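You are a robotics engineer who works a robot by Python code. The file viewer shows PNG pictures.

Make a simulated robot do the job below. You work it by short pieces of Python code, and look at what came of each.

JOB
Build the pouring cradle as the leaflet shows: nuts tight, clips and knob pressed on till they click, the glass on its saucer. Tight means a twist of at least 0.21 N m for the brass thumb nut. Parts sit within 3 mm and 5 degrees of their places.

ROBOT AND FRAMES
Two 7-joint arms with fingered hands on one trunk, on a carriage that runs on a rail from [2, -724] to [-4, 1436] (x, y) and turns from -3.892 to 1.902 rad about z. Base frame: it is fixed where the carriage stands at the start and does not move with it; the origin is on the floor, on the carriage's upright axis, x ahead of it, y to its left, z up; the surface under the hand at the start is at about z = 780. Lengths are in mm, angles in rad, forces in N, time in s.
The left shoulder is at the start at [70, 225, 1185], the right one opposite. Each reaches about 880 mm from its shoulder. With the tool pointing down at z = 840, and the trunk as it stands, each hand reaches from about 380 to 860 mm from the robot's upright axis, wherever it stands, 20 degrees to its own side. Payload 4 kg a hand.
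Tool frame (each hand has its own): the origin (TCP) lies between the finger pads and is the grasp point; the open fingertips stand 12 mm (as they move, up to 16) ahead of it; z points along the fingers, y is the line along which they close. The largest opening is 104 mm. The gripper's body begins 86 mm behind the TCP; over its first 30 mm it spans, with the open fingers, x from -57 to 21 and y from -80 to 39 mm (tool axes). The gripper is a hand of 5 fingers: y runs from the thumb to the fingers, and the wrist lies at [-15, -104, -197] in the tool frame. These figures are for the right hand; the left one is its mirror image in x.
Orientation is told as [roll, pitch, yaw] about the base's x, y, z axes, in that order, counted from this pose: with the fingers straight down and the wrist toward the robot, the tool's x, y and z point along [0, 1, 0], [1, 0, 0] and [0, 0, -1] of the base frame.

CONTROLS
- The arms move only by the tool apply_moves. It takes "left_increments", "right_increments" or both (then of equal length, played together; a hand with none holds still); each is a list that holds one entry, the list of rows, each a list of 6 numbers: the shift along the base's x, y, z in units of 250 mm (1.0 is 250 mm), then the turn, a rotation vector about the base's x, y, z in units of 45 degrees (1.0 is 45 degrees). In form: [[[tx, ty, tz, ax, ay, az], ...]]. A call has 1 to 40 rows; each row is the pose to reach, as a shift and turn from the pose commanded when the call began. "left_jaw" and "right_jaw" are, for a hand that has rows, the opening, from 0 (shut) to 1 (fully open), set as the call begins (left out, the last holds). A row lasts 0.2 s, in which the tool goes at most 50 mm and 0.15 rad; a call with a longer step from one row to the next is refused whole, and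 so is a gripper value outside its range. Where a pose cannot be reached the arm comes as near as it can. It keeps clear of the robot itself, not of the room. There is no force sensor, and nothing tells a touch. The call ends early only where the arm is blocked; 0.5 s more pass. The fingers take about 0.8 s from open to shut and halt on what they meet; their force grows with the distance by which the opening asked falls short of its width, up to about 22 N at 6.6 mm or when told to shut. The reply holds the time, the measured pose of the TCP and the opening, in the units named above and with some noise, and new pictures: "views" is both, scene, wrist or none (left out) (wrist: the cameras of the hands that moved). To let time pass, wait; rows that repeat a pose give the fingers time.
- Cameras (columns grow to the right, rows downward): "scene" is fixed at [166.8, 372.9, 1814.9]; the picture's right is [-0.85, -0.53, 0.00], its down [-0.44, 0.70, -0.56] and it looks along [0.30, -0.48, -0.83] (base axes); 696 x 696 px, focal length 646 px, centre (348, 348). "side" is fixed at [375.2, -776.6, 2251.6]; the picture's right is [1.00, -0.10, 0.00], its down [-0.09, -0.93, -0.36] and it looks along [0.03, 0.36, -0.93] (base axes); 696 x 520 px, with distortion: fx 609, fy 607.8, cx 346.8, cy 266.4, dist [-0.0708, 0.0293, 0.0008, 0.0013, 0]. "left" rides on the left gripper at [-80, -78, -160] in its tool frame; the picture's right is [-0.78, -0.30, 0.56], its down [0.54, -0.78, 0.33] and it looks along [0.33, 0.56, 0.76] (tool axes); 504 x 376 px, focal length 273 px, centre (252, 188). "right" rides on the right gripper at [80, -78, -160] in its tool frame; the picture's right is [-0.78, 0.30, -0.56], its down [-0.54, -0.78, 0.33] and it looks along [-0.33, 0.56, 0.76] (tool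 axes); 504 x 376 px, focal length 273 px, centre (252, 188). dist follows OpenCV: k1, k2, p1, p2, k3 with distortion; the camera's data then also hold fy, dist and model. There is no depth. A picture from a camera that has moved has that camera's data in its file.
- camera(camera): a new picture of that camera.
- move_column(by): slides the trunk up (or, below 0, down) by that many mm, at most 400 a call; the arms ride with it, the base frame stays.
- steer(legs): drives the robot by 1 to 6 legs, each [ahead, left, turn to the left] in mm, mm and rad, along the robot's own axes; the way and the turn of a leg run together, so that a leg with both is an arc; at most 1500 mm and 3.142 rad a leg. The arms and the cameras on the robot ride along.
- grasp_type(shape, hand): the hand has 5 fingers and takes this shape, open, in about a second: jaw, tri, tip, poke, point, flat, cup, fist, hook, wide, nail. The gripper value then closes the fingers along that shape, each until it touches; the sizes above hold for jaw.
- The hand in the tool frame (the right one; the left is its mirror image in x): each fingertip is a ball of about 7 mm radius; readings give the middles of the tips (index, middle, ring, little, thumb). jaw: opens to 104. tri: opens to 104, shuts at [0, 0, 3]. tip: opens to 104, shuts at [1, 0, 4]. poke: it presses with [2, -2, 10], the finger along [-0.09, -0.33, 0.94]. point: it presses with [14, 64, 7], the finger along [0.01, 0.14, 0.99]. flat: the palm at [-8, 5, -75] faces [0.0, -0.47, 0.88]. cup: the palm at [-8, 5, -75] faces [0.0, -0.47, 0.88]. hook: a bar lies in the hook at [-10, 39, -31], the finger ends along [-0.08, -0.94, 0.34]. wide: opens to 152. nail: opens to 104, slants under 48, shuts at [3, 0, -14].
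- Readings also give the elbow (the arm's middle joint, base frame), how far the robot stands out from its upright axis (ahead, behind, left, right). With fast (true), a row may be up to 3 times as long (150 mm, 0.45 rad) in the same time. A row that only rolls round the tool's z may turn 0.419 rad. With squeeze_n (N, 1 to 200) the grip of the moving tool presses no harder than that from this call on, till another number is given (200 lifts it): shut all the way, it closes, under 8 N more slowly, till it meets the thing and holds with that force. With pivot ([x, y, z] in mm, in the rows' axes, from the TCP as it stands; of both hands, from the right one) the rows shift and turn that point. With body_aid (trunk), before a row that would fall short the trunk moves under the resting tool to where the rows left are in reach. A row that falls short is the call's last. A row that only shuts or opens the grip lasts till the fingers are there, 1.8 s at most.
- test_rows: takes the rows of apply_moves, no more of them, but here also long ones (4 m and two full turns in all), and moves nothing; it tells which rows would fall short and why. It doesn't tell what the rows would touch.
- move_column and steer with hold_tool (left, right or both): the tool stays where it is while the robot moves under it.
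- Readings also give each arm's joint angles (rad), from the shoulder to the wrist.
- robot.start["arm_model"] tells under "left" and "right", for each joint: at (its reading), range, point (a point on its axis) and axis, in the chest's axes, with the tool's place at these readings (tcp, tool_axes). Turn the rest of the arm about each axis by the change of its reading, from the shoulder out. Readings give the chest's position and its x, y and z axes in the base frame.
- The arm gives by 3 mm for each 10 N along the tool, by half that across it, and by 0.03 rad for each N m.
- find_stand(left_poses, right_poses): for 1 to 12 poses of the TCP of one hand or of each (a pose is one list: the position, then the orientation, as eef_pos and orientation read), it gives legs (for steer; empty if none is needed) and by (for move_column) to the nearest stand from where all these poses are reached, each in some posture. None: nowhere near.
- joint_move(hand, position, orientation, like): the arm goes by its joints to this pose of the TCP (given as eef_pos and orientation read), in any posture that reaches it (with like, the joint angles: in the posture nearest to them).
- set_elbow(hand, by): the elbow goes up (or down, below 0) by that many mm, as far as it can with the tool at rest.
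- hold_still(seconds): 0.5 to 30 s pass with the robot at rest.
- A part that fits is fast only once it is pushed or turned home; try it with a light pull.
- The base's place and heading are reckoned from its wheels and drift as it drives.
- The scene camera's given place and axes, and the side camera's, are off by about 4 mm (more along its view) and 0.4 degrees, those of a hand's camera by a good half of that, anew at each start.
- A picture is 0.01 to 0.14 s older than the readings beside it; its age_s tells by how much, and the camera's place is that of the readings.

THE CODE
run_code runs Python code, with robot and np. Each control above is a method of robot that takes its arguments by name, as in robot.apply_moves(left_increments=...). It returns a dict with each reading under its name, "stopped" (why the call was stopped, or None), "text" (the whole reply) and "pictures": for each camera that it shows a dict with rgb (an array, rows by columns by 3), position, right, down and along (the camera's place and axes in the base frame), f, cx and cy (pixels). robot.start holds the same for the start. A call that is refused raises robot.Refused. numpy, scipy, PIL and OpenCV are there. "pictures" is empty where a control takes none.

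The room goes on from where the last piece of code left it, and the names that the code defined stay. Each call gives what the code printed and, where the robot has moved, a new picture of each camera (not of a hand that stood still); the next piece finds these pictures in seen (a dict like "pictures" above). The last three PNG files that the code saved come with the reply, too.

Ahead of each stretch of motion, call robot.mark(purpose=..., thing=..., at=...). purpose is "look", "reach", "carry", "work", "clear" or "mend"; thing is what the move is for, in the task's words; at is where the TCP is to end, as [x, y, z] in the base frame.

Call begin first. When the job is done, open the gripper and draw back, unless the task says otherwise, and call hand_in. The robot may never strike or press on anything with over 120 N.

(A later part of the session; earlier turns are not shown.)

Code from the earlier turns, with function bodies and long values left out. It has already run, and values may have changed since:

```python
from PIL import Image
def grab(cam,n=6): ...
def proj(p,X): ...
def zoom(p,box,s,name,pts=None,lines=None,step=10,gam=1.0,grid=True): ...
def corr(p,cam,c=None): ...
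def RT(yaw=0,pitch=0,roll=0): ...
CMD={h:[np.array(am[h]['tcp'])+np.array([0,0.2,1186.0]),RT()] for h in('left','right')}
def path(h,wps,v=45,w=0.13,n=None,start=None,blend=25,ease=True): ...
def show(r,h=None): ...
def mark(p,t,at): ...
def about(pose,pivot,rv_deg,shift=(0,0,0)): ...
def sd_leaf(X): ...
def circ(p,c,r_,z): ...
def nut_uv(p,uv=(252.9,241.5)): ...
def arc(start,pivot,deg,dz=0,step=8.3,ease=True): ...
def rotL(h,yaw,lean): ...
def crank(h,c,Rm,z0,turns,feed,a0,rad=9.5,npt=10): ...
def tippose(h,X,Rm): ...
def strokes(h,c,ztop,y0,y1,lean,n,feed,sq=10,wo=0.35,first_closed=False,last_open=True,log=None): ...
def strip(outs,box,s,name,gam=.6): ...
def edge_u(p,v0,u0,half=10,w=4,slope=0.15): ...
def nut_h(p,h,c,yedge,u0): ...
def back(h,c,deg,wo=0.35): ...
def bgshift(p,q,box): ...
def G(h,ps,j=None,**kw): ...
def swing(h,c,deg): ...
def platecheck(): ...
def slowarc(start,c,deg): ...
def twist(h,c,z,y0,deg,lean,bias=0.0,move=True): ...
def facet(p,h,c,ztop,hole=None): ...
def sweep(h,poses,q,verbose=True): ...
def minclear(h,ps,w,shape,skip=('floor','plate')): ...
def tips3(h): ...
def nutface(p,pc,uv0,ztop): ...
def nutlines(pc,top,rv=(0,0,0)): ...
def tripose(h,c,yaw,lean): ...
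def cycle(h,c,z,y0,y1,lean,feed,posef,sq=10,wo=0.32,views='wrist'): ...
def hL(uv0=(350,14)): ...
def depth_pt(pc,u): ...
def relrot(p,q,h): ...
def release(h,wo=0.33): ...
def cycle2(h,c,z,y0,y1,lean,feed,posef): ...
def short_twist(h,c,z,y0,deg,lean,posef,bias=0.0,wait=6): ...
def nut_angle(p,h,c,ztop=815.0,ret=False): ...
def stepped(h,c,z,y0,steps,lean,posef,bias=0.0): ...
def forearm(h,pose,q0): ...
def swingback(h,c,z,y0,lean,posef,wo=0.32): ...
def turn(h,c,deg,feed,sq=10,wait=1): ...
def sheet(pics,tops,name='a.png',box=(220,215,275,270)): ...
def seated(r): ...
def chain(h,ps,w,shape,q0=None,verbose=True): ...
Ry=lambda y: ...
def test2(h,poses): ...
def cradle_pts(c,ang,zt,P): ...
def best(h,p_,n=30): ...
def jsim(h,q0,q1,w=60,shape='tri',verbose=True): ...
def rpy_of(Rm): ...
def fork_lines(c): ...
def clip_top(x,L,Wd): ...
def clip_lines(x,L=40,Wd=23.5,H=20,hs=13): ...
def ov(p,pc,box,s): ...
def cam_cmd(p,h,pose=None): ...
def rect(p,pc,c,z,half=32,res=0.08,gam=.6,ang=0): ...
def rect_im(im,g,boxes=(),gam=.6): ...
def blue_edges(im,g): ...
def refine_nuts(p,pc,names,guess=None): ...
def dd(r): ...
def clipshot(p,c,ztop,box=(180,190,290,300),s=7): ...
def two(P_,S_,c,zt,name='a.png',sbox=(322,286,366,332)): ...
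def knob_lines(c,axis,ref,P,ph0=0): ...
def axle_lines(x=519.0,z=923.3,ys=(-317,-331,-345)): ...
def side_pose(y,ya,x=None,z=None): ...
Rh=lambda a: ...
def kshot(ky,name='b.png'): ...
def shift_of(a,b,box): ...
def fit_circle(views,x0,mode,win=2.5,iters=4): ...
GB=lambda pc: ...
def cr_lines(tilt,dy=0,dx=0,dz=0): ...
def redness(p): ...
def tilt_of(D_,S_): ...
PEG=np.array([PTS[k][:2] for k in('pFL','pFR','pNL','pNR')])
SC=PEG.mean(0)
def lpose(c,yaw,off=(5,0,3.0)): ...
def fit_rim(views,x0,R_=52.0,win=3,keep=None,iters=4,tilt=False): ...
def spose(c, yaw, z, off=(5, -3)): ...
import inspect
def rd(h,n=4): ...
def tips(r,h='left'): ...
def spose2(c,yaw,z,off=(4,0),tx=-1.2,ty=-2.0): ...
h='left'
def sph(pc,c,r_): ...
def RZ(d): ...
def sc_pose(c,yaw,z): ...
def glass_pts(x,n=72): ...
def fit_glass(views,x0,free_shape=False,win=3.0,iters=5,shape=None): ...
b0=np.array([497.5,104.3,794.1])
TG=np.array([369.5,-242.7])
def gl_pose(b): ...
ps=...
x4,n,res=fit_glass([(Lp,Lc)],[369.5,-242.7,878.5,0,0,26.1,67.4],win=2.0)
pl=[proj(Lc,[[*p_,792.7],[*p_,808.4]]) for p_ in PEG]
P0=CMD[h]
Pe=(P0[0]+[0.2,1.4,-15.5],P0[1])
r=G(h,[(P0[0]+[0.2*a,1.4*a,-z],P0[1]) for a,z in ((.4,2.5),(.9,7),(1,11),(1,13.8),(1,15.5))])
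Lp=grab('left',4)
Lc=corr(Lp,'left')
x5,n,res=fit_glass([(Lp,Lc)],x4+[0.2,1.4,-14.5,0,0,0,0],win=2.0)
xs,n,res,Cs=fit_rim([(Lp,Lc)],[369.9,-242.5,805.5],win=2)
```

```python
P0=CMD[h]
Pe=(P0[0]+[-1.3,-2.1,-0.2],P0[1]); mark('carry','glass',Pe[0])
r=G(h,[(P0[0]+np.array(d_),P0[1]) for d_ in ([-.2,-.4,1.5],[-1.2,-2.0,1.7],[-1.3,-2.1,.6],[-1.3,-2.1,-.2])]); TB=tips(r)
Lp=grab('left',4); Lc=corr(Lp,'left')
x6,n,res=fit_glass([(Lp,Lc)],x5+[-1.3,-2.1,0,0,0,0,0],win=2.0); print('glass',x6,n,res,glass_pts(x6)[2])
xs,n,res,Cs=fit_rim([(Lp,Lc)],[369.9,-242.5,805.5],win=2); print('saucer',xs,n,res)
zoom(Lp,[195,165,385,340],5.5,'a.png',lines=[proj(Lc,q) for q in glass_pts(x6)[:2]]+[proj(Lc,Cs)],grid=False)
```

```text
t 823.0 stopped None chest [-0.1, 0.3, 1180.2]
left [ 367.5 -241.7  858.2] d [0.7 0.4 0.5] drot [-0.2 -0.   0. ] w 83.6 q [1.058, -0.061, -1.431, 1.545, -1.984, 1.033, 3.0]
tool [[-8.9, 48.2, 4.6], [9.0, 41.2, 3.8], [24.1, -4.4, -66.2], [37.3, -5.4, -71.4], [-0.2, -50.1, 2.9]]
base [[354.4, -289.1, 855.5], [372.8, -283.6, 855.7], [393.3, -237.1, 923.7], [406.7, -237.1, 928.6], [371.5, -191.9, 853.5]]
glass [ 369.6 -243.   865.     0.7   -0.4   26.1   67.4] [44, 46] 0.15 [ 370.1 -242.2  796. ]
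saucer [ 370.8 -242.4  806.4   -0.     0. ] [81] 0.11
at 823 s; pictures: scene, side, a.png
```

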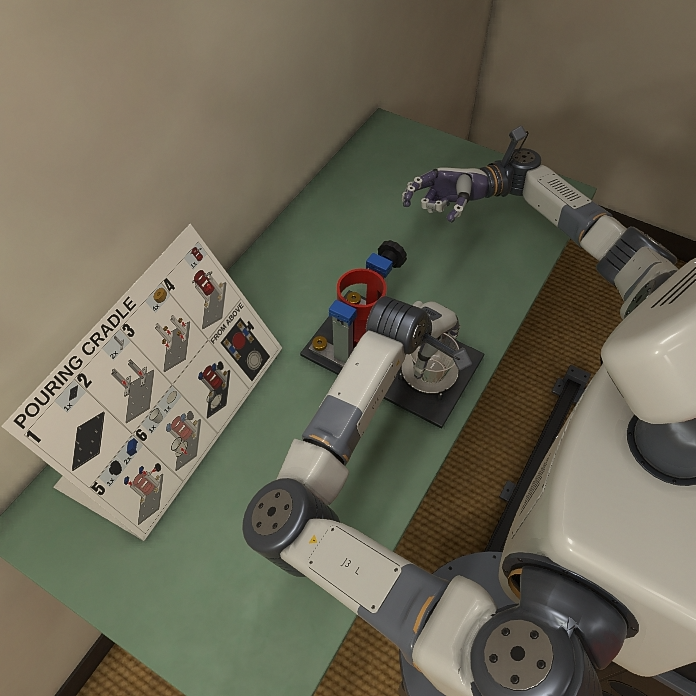

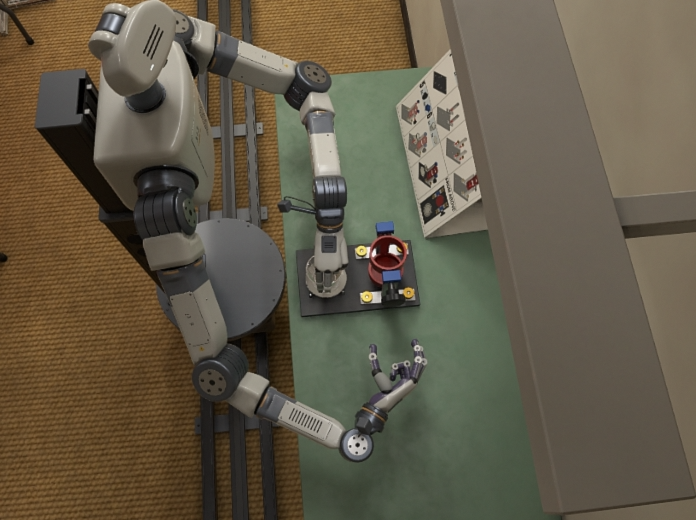

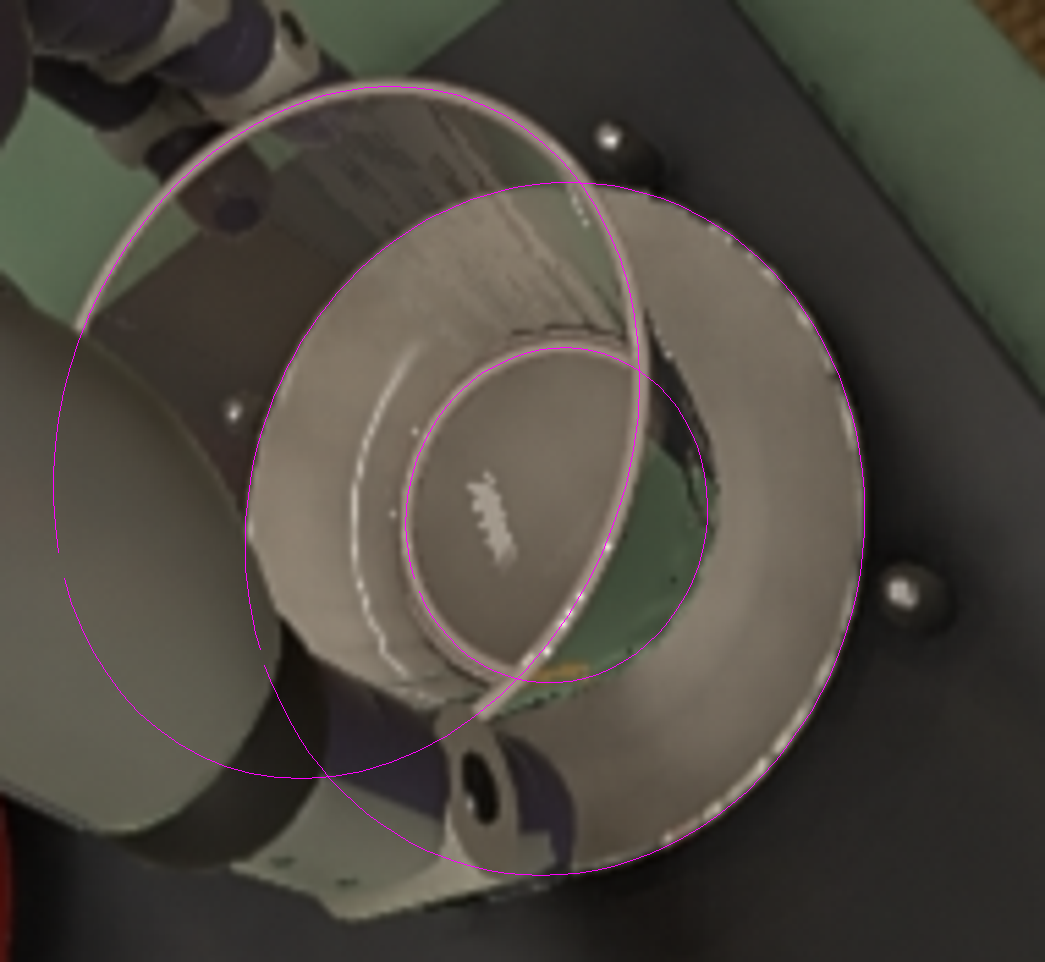

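```python
P0=CMD[h]
mark('clear','glass',P0[0]+[0,0,34])
r=G(h,[P0]*3+[(P0[0]+[0,0,z],P0[1]) for z in (1,)],1.0); tips(r)
if r['left_width']>100:
    Pz=(np.array([400,150,960.]),RT(-80))
    ps=path(h,[(P0[0]+[0,0,50],P0[1]),(np.array([375,-120,945.]),RT(-92)),Pz],v=42,blend=20)
    print(test2(h,ps)[:60],minclear(h,ps,104,'tri',skip=('floor','plate','glass')),[q[0].round().tolist() for q in ps[:4]])
    mark('clear','glass',Pz[0])
    r=G(h,ps)
```

```text
t 829.0 stopped None chest [-0.1, 0.2, 1180.2]
left [ 368.3 -242.8  858.3] d [ 1.5 -0.7 -0.4] drot [-0.2 -0.   0. ] w 95.6 q [1.058, -0.061, -1.431, 1.546, -1.983, 1.035, 3.0]
tool [[-8.5, 58.5, 2.7], [8.6, 59.5, 4.4], [24.7, -6.7, -55.5], [36.2, -8.6, -61.9], [0.3, -59.9, 1.1]]
base [[354.7, -300.4, 857.9], [371.6, -302.9, 855.9], [394.7, -236.4, 913.0], [406.5, -235.3, 919.2], [373.7, -183.2, 855.0]]
at 829 s; pictures: scene, left, side
```

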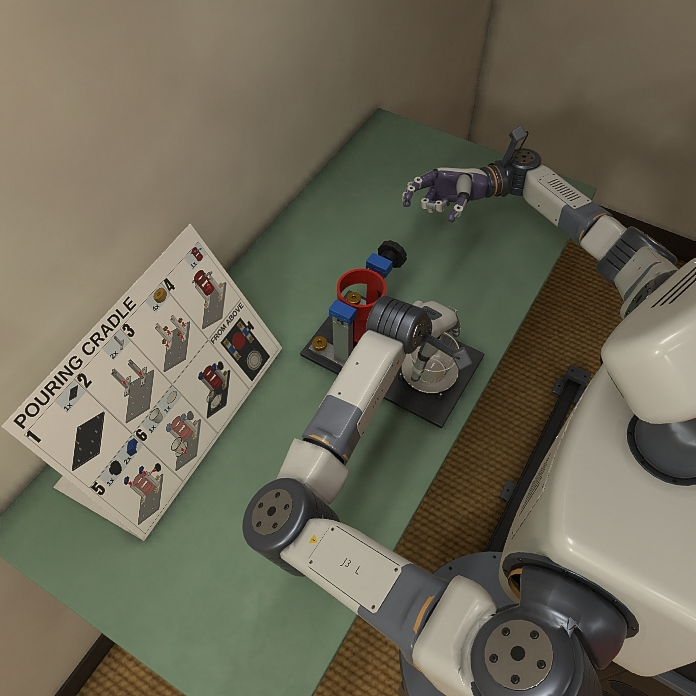

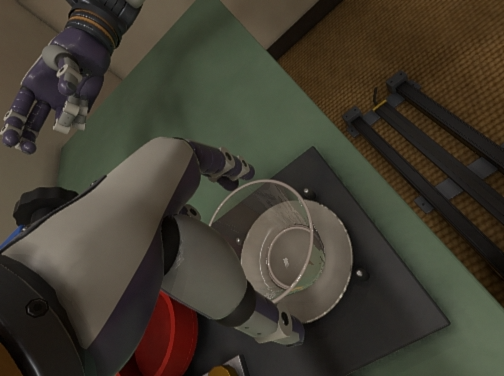

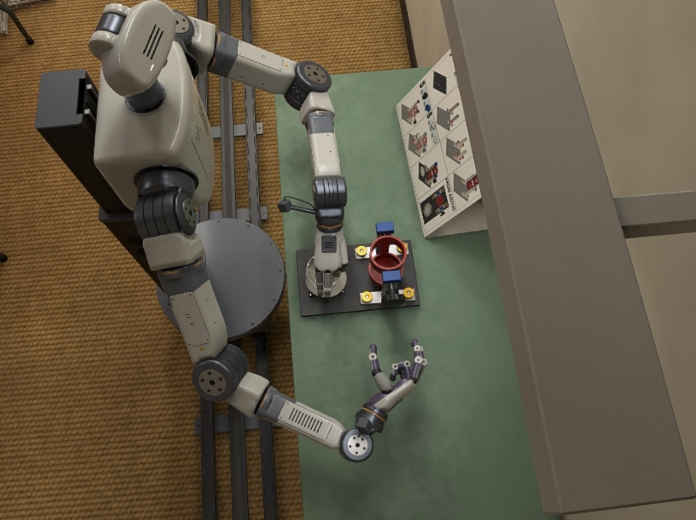

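```python
Lp=grab('left',4); Lc=corr(Lp,'left')
x7,n,res=fit_glass([(Lp,Lc)],x6,win=2.0); bb=glass_pts(x7)[2]; print('glass',x7,n,res,bb)
xs,n,res,Cs=fit_rim([(Lp,Lc)],[369.9,-242.5,805.5],win=2); print('saucer',xs,n,res)
zoom(Lp,[195,165,385,340],5.5,'a.png',lines=[proj(Lc,q) for q in glass_pts(x7)[:2]]+[proj(Lc,Cs)],grid=False)
if np.hypot(*(bb[:2]-xs[:2]))<1.6:
    P0=CMD[h]; Pz=(np.array([400,150,960.]),RT(-80))
    ps=[(P0[0]+[0,0,z],P0[1]) for z in (5,15)]
    ps+=path(h,[(P0[0]+[0,0,60],P0[1]),(np.array([375,-120,945.]),RT(-92)),Pz],v=42,blend=18,start=ps[-1])
    print(test2(h,ps)[:60],minclear(h,ps,104,'tri',skip=('floor','plate','glass')),[q[0].round().tolist() for q in ps[:6]])
    mark('clear','glass',Pz[0])
    r=G(h,ps)
```

```text
glass [ 367.8 -242.5  865.8   -0.2   -0.2   26.1   67.4] [45, 51] 0.06 [ 367.9 -242.7  796.8]
saucer [ 369.1 -242.4  804.9    0.    -0. ] [85] 0.11
every row is in reach
left fingertips at the last pose, as n (np.float64(48.9), 'cradle', [45.0, 7.0, -89.0]) [[367.0, -242.0, 864.0], [367.0, -242.0, 874.0], [367.0, -242.0, 884.0], [367.0, -239.0, 912.0], [369.0, -207.0, 926.0], [372.0, -168.0, 935.0]]
t 836.5 stopped None chest [0.1, -0.7, 1178.7]
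left [399.8 149.4 959. ] d [-0.2 -0.6 -1. ] drot [-0.2 -0.2 -0.3] w 95.6 q [0.648, 0.871, -0.534, 2.222, -1.641, 1.47, 2.763]
at 837 s; pictures: scene, left, side, a.png
```

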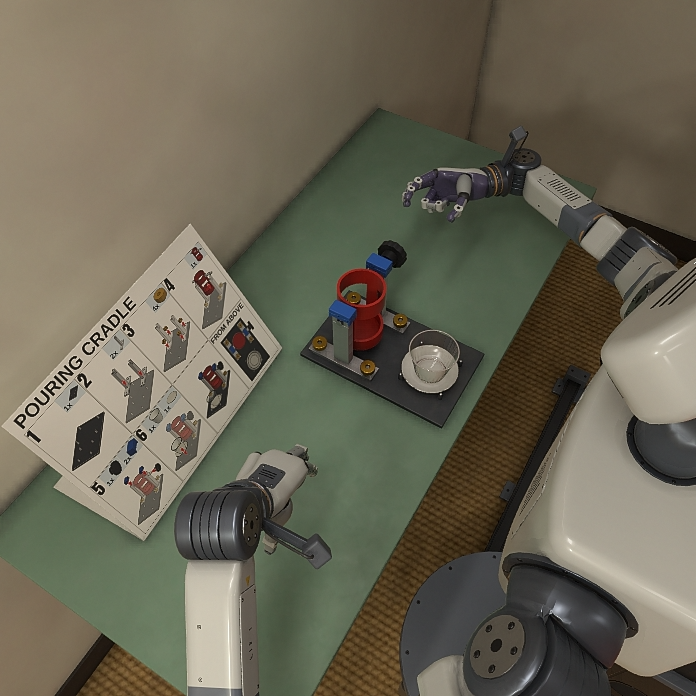

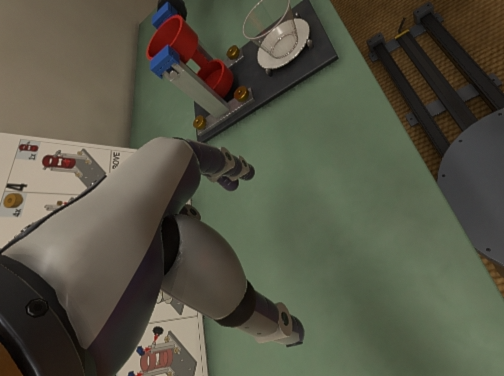

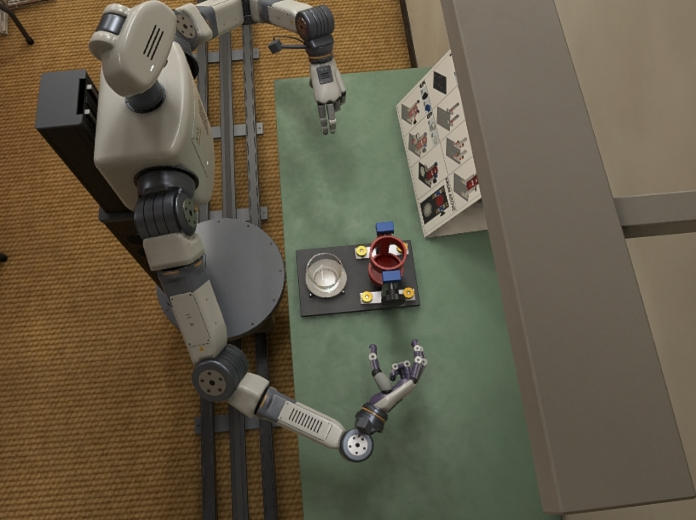

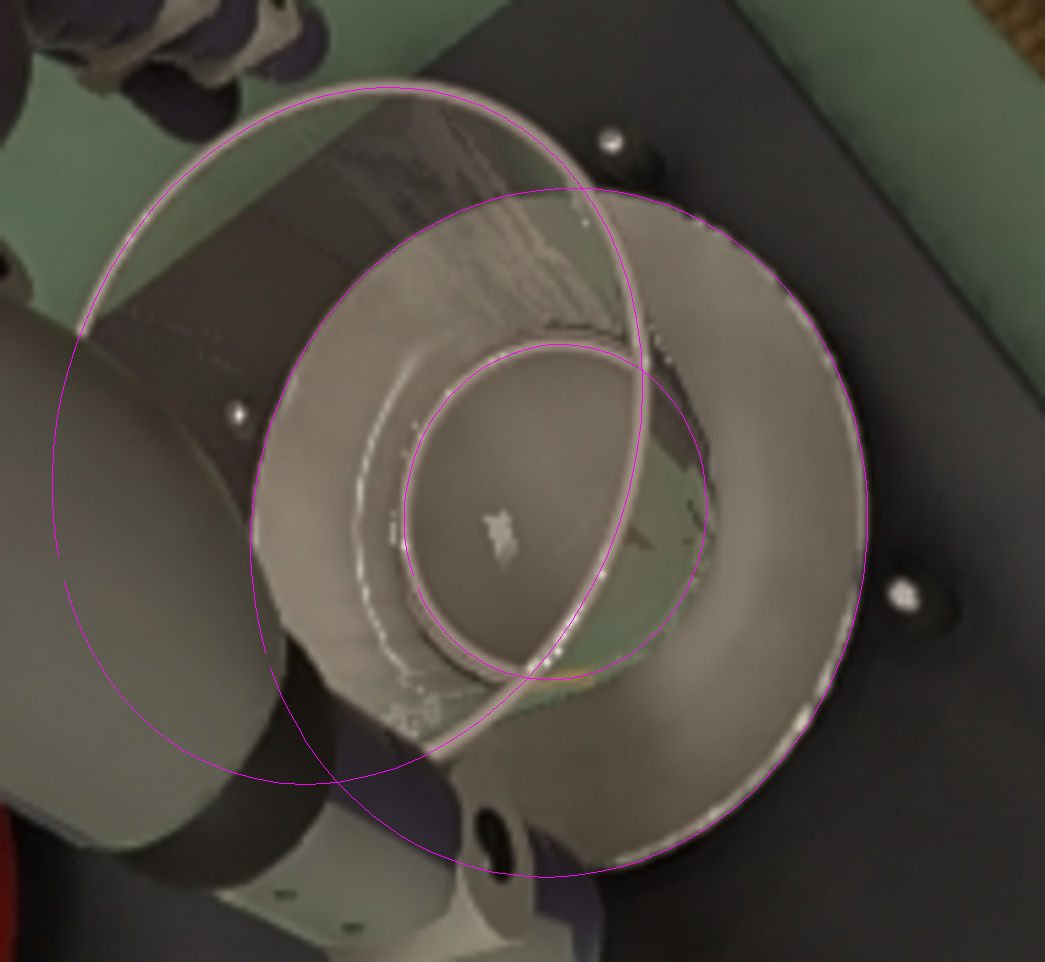

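```python
S=grab('scene',6); D=grab('side',6); Lp=grab('left',4); Rp=grab('right',4)
Sc=corr(S,'scene'); Dc=corr(D,'side'); Lc=corr(Lp,'left'); Rc=corr(Rp,'right')
print('saucer',fit_rim([(S,Sc),(D,Dc)],[369.9,-242.5,805.2],win=2)[:3])
print('glass rim',fit_circle([(S,Sc),(D,Dc)],[369,-242.7,865.3,43.3],'ridge',win=1.5))
print('tilt',tilt_of(D,S))
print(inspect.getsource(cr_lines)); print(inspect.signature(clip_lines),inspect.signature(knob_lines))
uv=proj(Sc,[[440,-243,850]])[0]
zoom(S,[uv[0]-100,uv[1]-105,uv[0]+100,uv[1]+95],5,'a.png',grid=False,gam=.85)
uv=proj(Dc,[[450,-243,850]])[0]
zoom(D,[uv[0]-75,uv[1]-60,uv[0]+75,uv[1]+55],7,'b.png',lines=[circ(Dc,SC,52,805.3),circ(Dc,SC,43.3,865.3)],grid=False,gam=.85)
Image.fromarray(Rp['rgb']).resize((1008,752),Image.BICUBIC).save('c.png')
```

```text
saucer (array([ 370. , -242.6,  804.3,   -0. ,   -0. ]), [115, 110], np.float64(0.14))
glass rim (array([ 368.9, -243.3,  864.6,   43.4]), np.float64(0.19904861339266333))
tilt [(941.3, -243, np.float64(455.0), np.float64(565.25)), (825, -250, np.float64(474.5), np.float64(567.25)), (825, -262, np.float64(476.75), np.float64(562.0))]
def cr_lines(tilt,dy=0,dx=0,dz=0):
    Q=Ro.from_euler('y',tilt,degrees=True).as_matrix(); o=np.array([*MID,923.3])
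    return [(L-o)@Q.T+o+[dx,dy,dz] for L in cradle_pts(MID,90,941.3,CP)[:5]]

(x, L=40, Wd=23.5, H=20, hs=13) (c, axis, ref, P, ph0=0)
at 843 s; pictures: a.png, b.png, c.png
```

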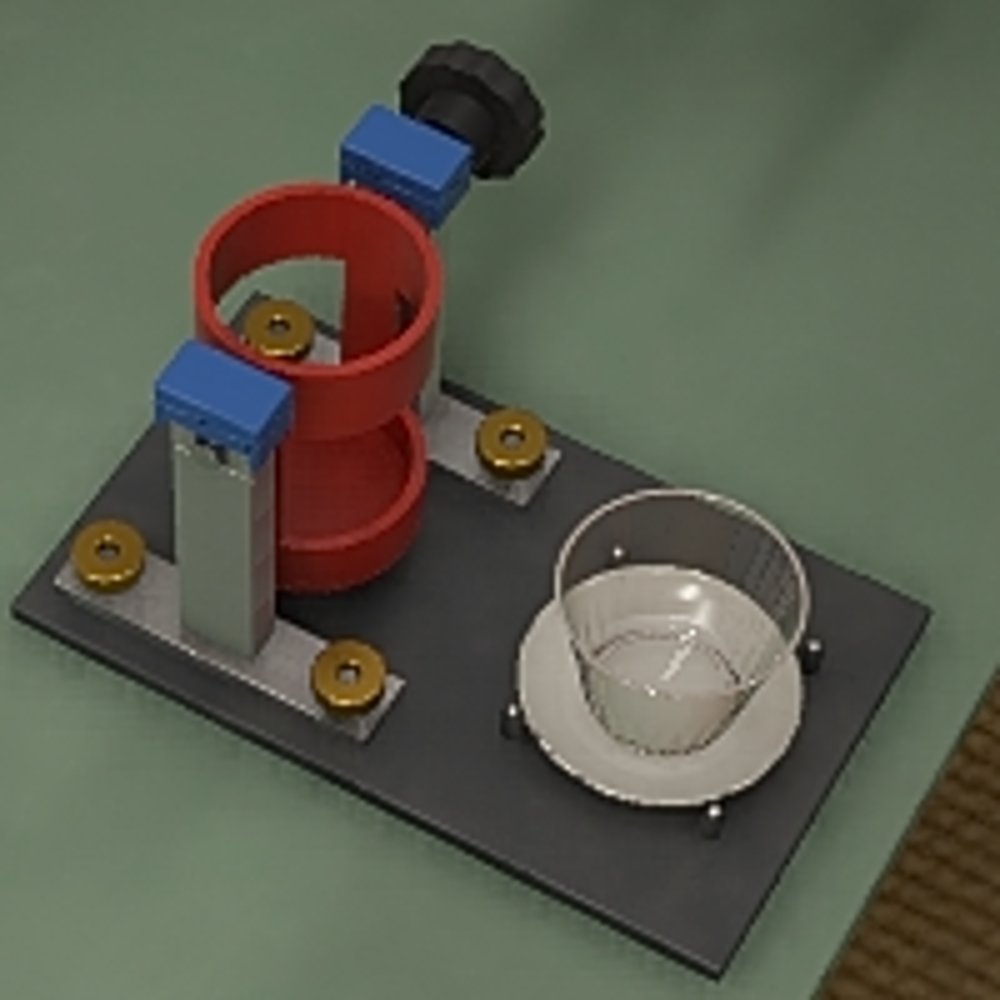

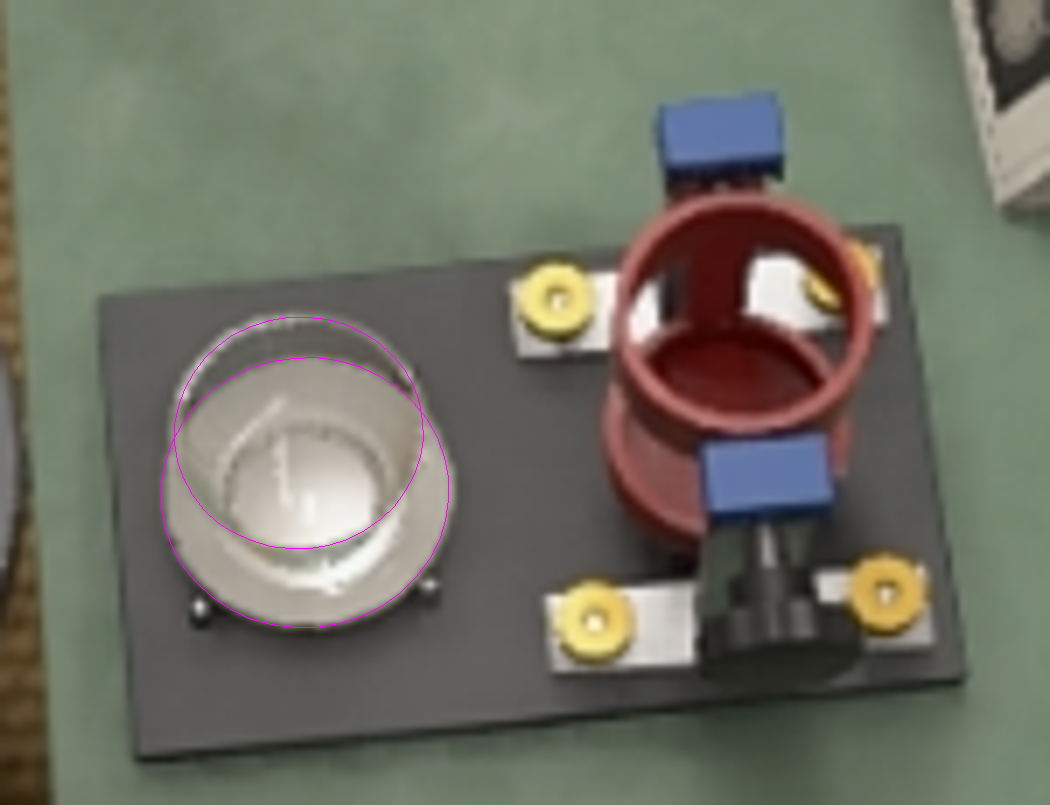

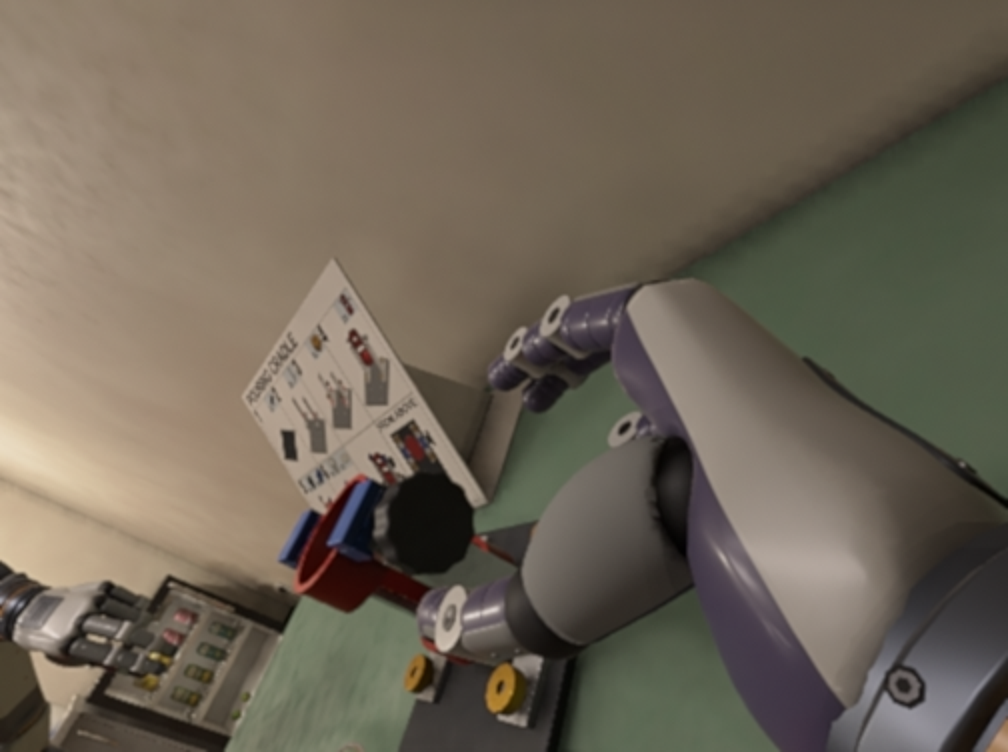

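```python
import time
S0,D0,L0=S,D,Lp
r=robot.hold_still(seconds=8); show(r)
S=grab('scene',6); D=grab('side',6); Sc=corr(S,'scene'); Dc=corr(D,'side')
np.set_printoptions(precision=2,suppress=True)
print('saucer',fit_rim([(S,Sc),(D,Dc)],[369.9,-242.5,805.2],win=2)[:3])
print('glass rim',fit_circle([(S,Sc),(D,Dc)],[369,-242.7,865.3,43.3],'ridge',win=1.5))
print('tilt',tilt_of(D,S))
a=S['f32']; b=S0['f32']*a.mean()/S0['f32'].mean()
df=np.clip(np.abs(a-b).mean(2)*10,0,255).astype(np.uint8)
Image.fromarray(df).save('a.png')
uv=proj(Sc,[[440,-243,850]])[0]
zoom(np.dstack([df]*3),[uv[0]-100,uv[1]-105,uv[0]+100,uv[1]+95],4,'b.png',grid=False)
Lp=grab('left',3); zoom(Lp,[130,0,350,150],4.5,'c.png',grid=False,gam=.8)
```

```text
t 852.6 stopped None chest [-0.0, -0.6, 1178.7]
left [399.7 149.6 959.1] d [-0.3 -0.4 -0.9] drot [-0.1 -0.   0.1] w 95.6 q [0.648, 0.873, -0.534, 2.225, -1.646, 1.468, 2.772]
right [ 505.1 -469.9  947.7] d [ 0.1  0.1 -2.3] drot [-0.2 -0.2  0.1] w 75.6 q [0.216, 0.922, 0.077, 0.963, 2.454, -1.445, -0.113]
saucer (array([ 370.01, -242.56,  804.28,   -0.  ,   -0.  ]), [115, 110], np.float64(0.14))
glass rim (array([ 368.92, -243.32,  864.61,   43.44]), np.float64(0.1989563548066175))
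tilt [(941.3, -243, np.float64(455.0), np.float64(565.0)), (825, -250, np.float64(474.5), np.float64(567.25)), (825, -262, np.float64(476.75), np.float64(562.25))]
at 857 s; pictures: scene, side, a.png, b.png, c.png
```

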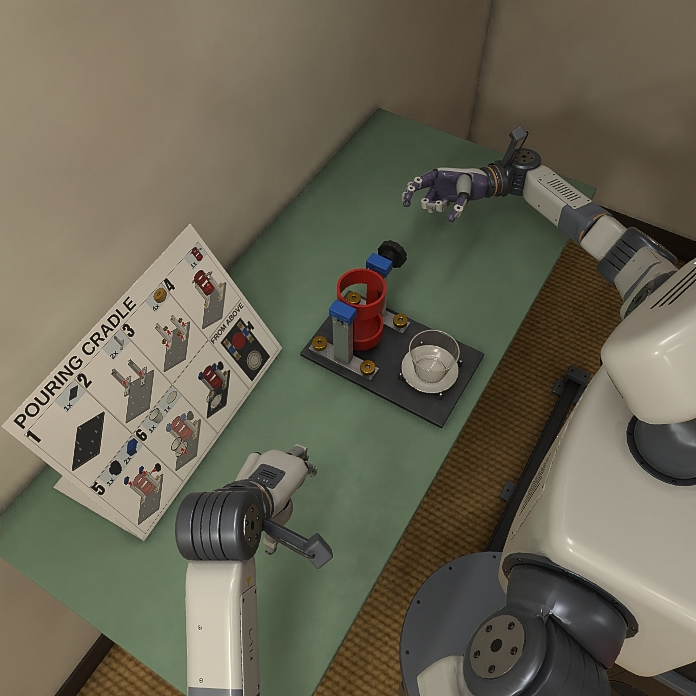

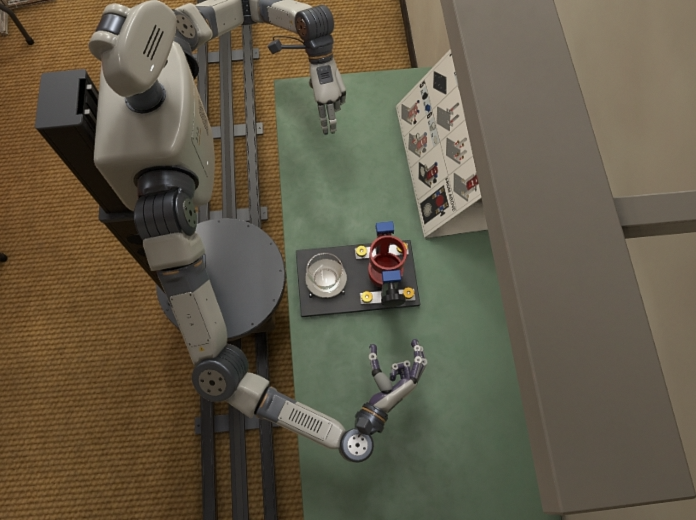

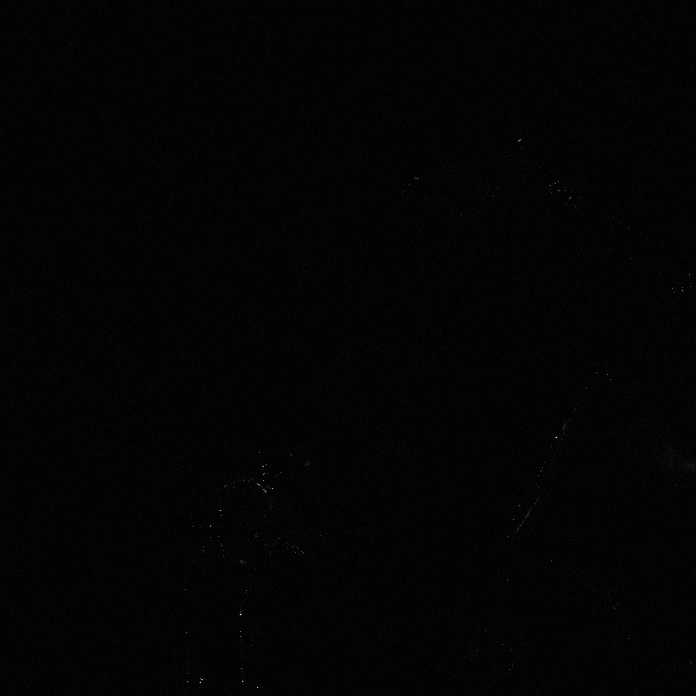

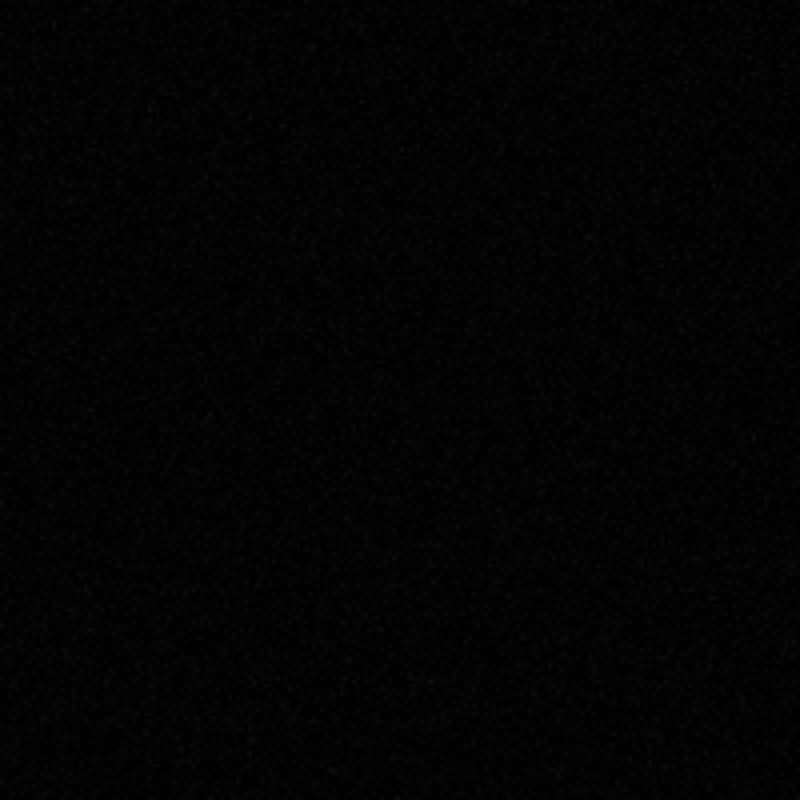

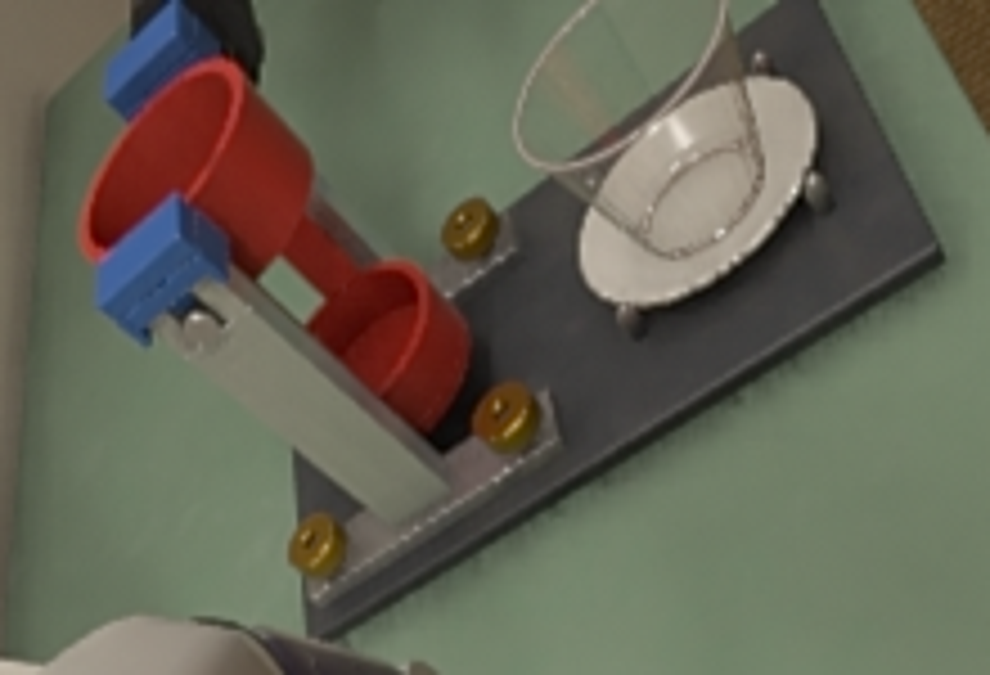

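Request:
hand_in()

```text
Handed in.
```

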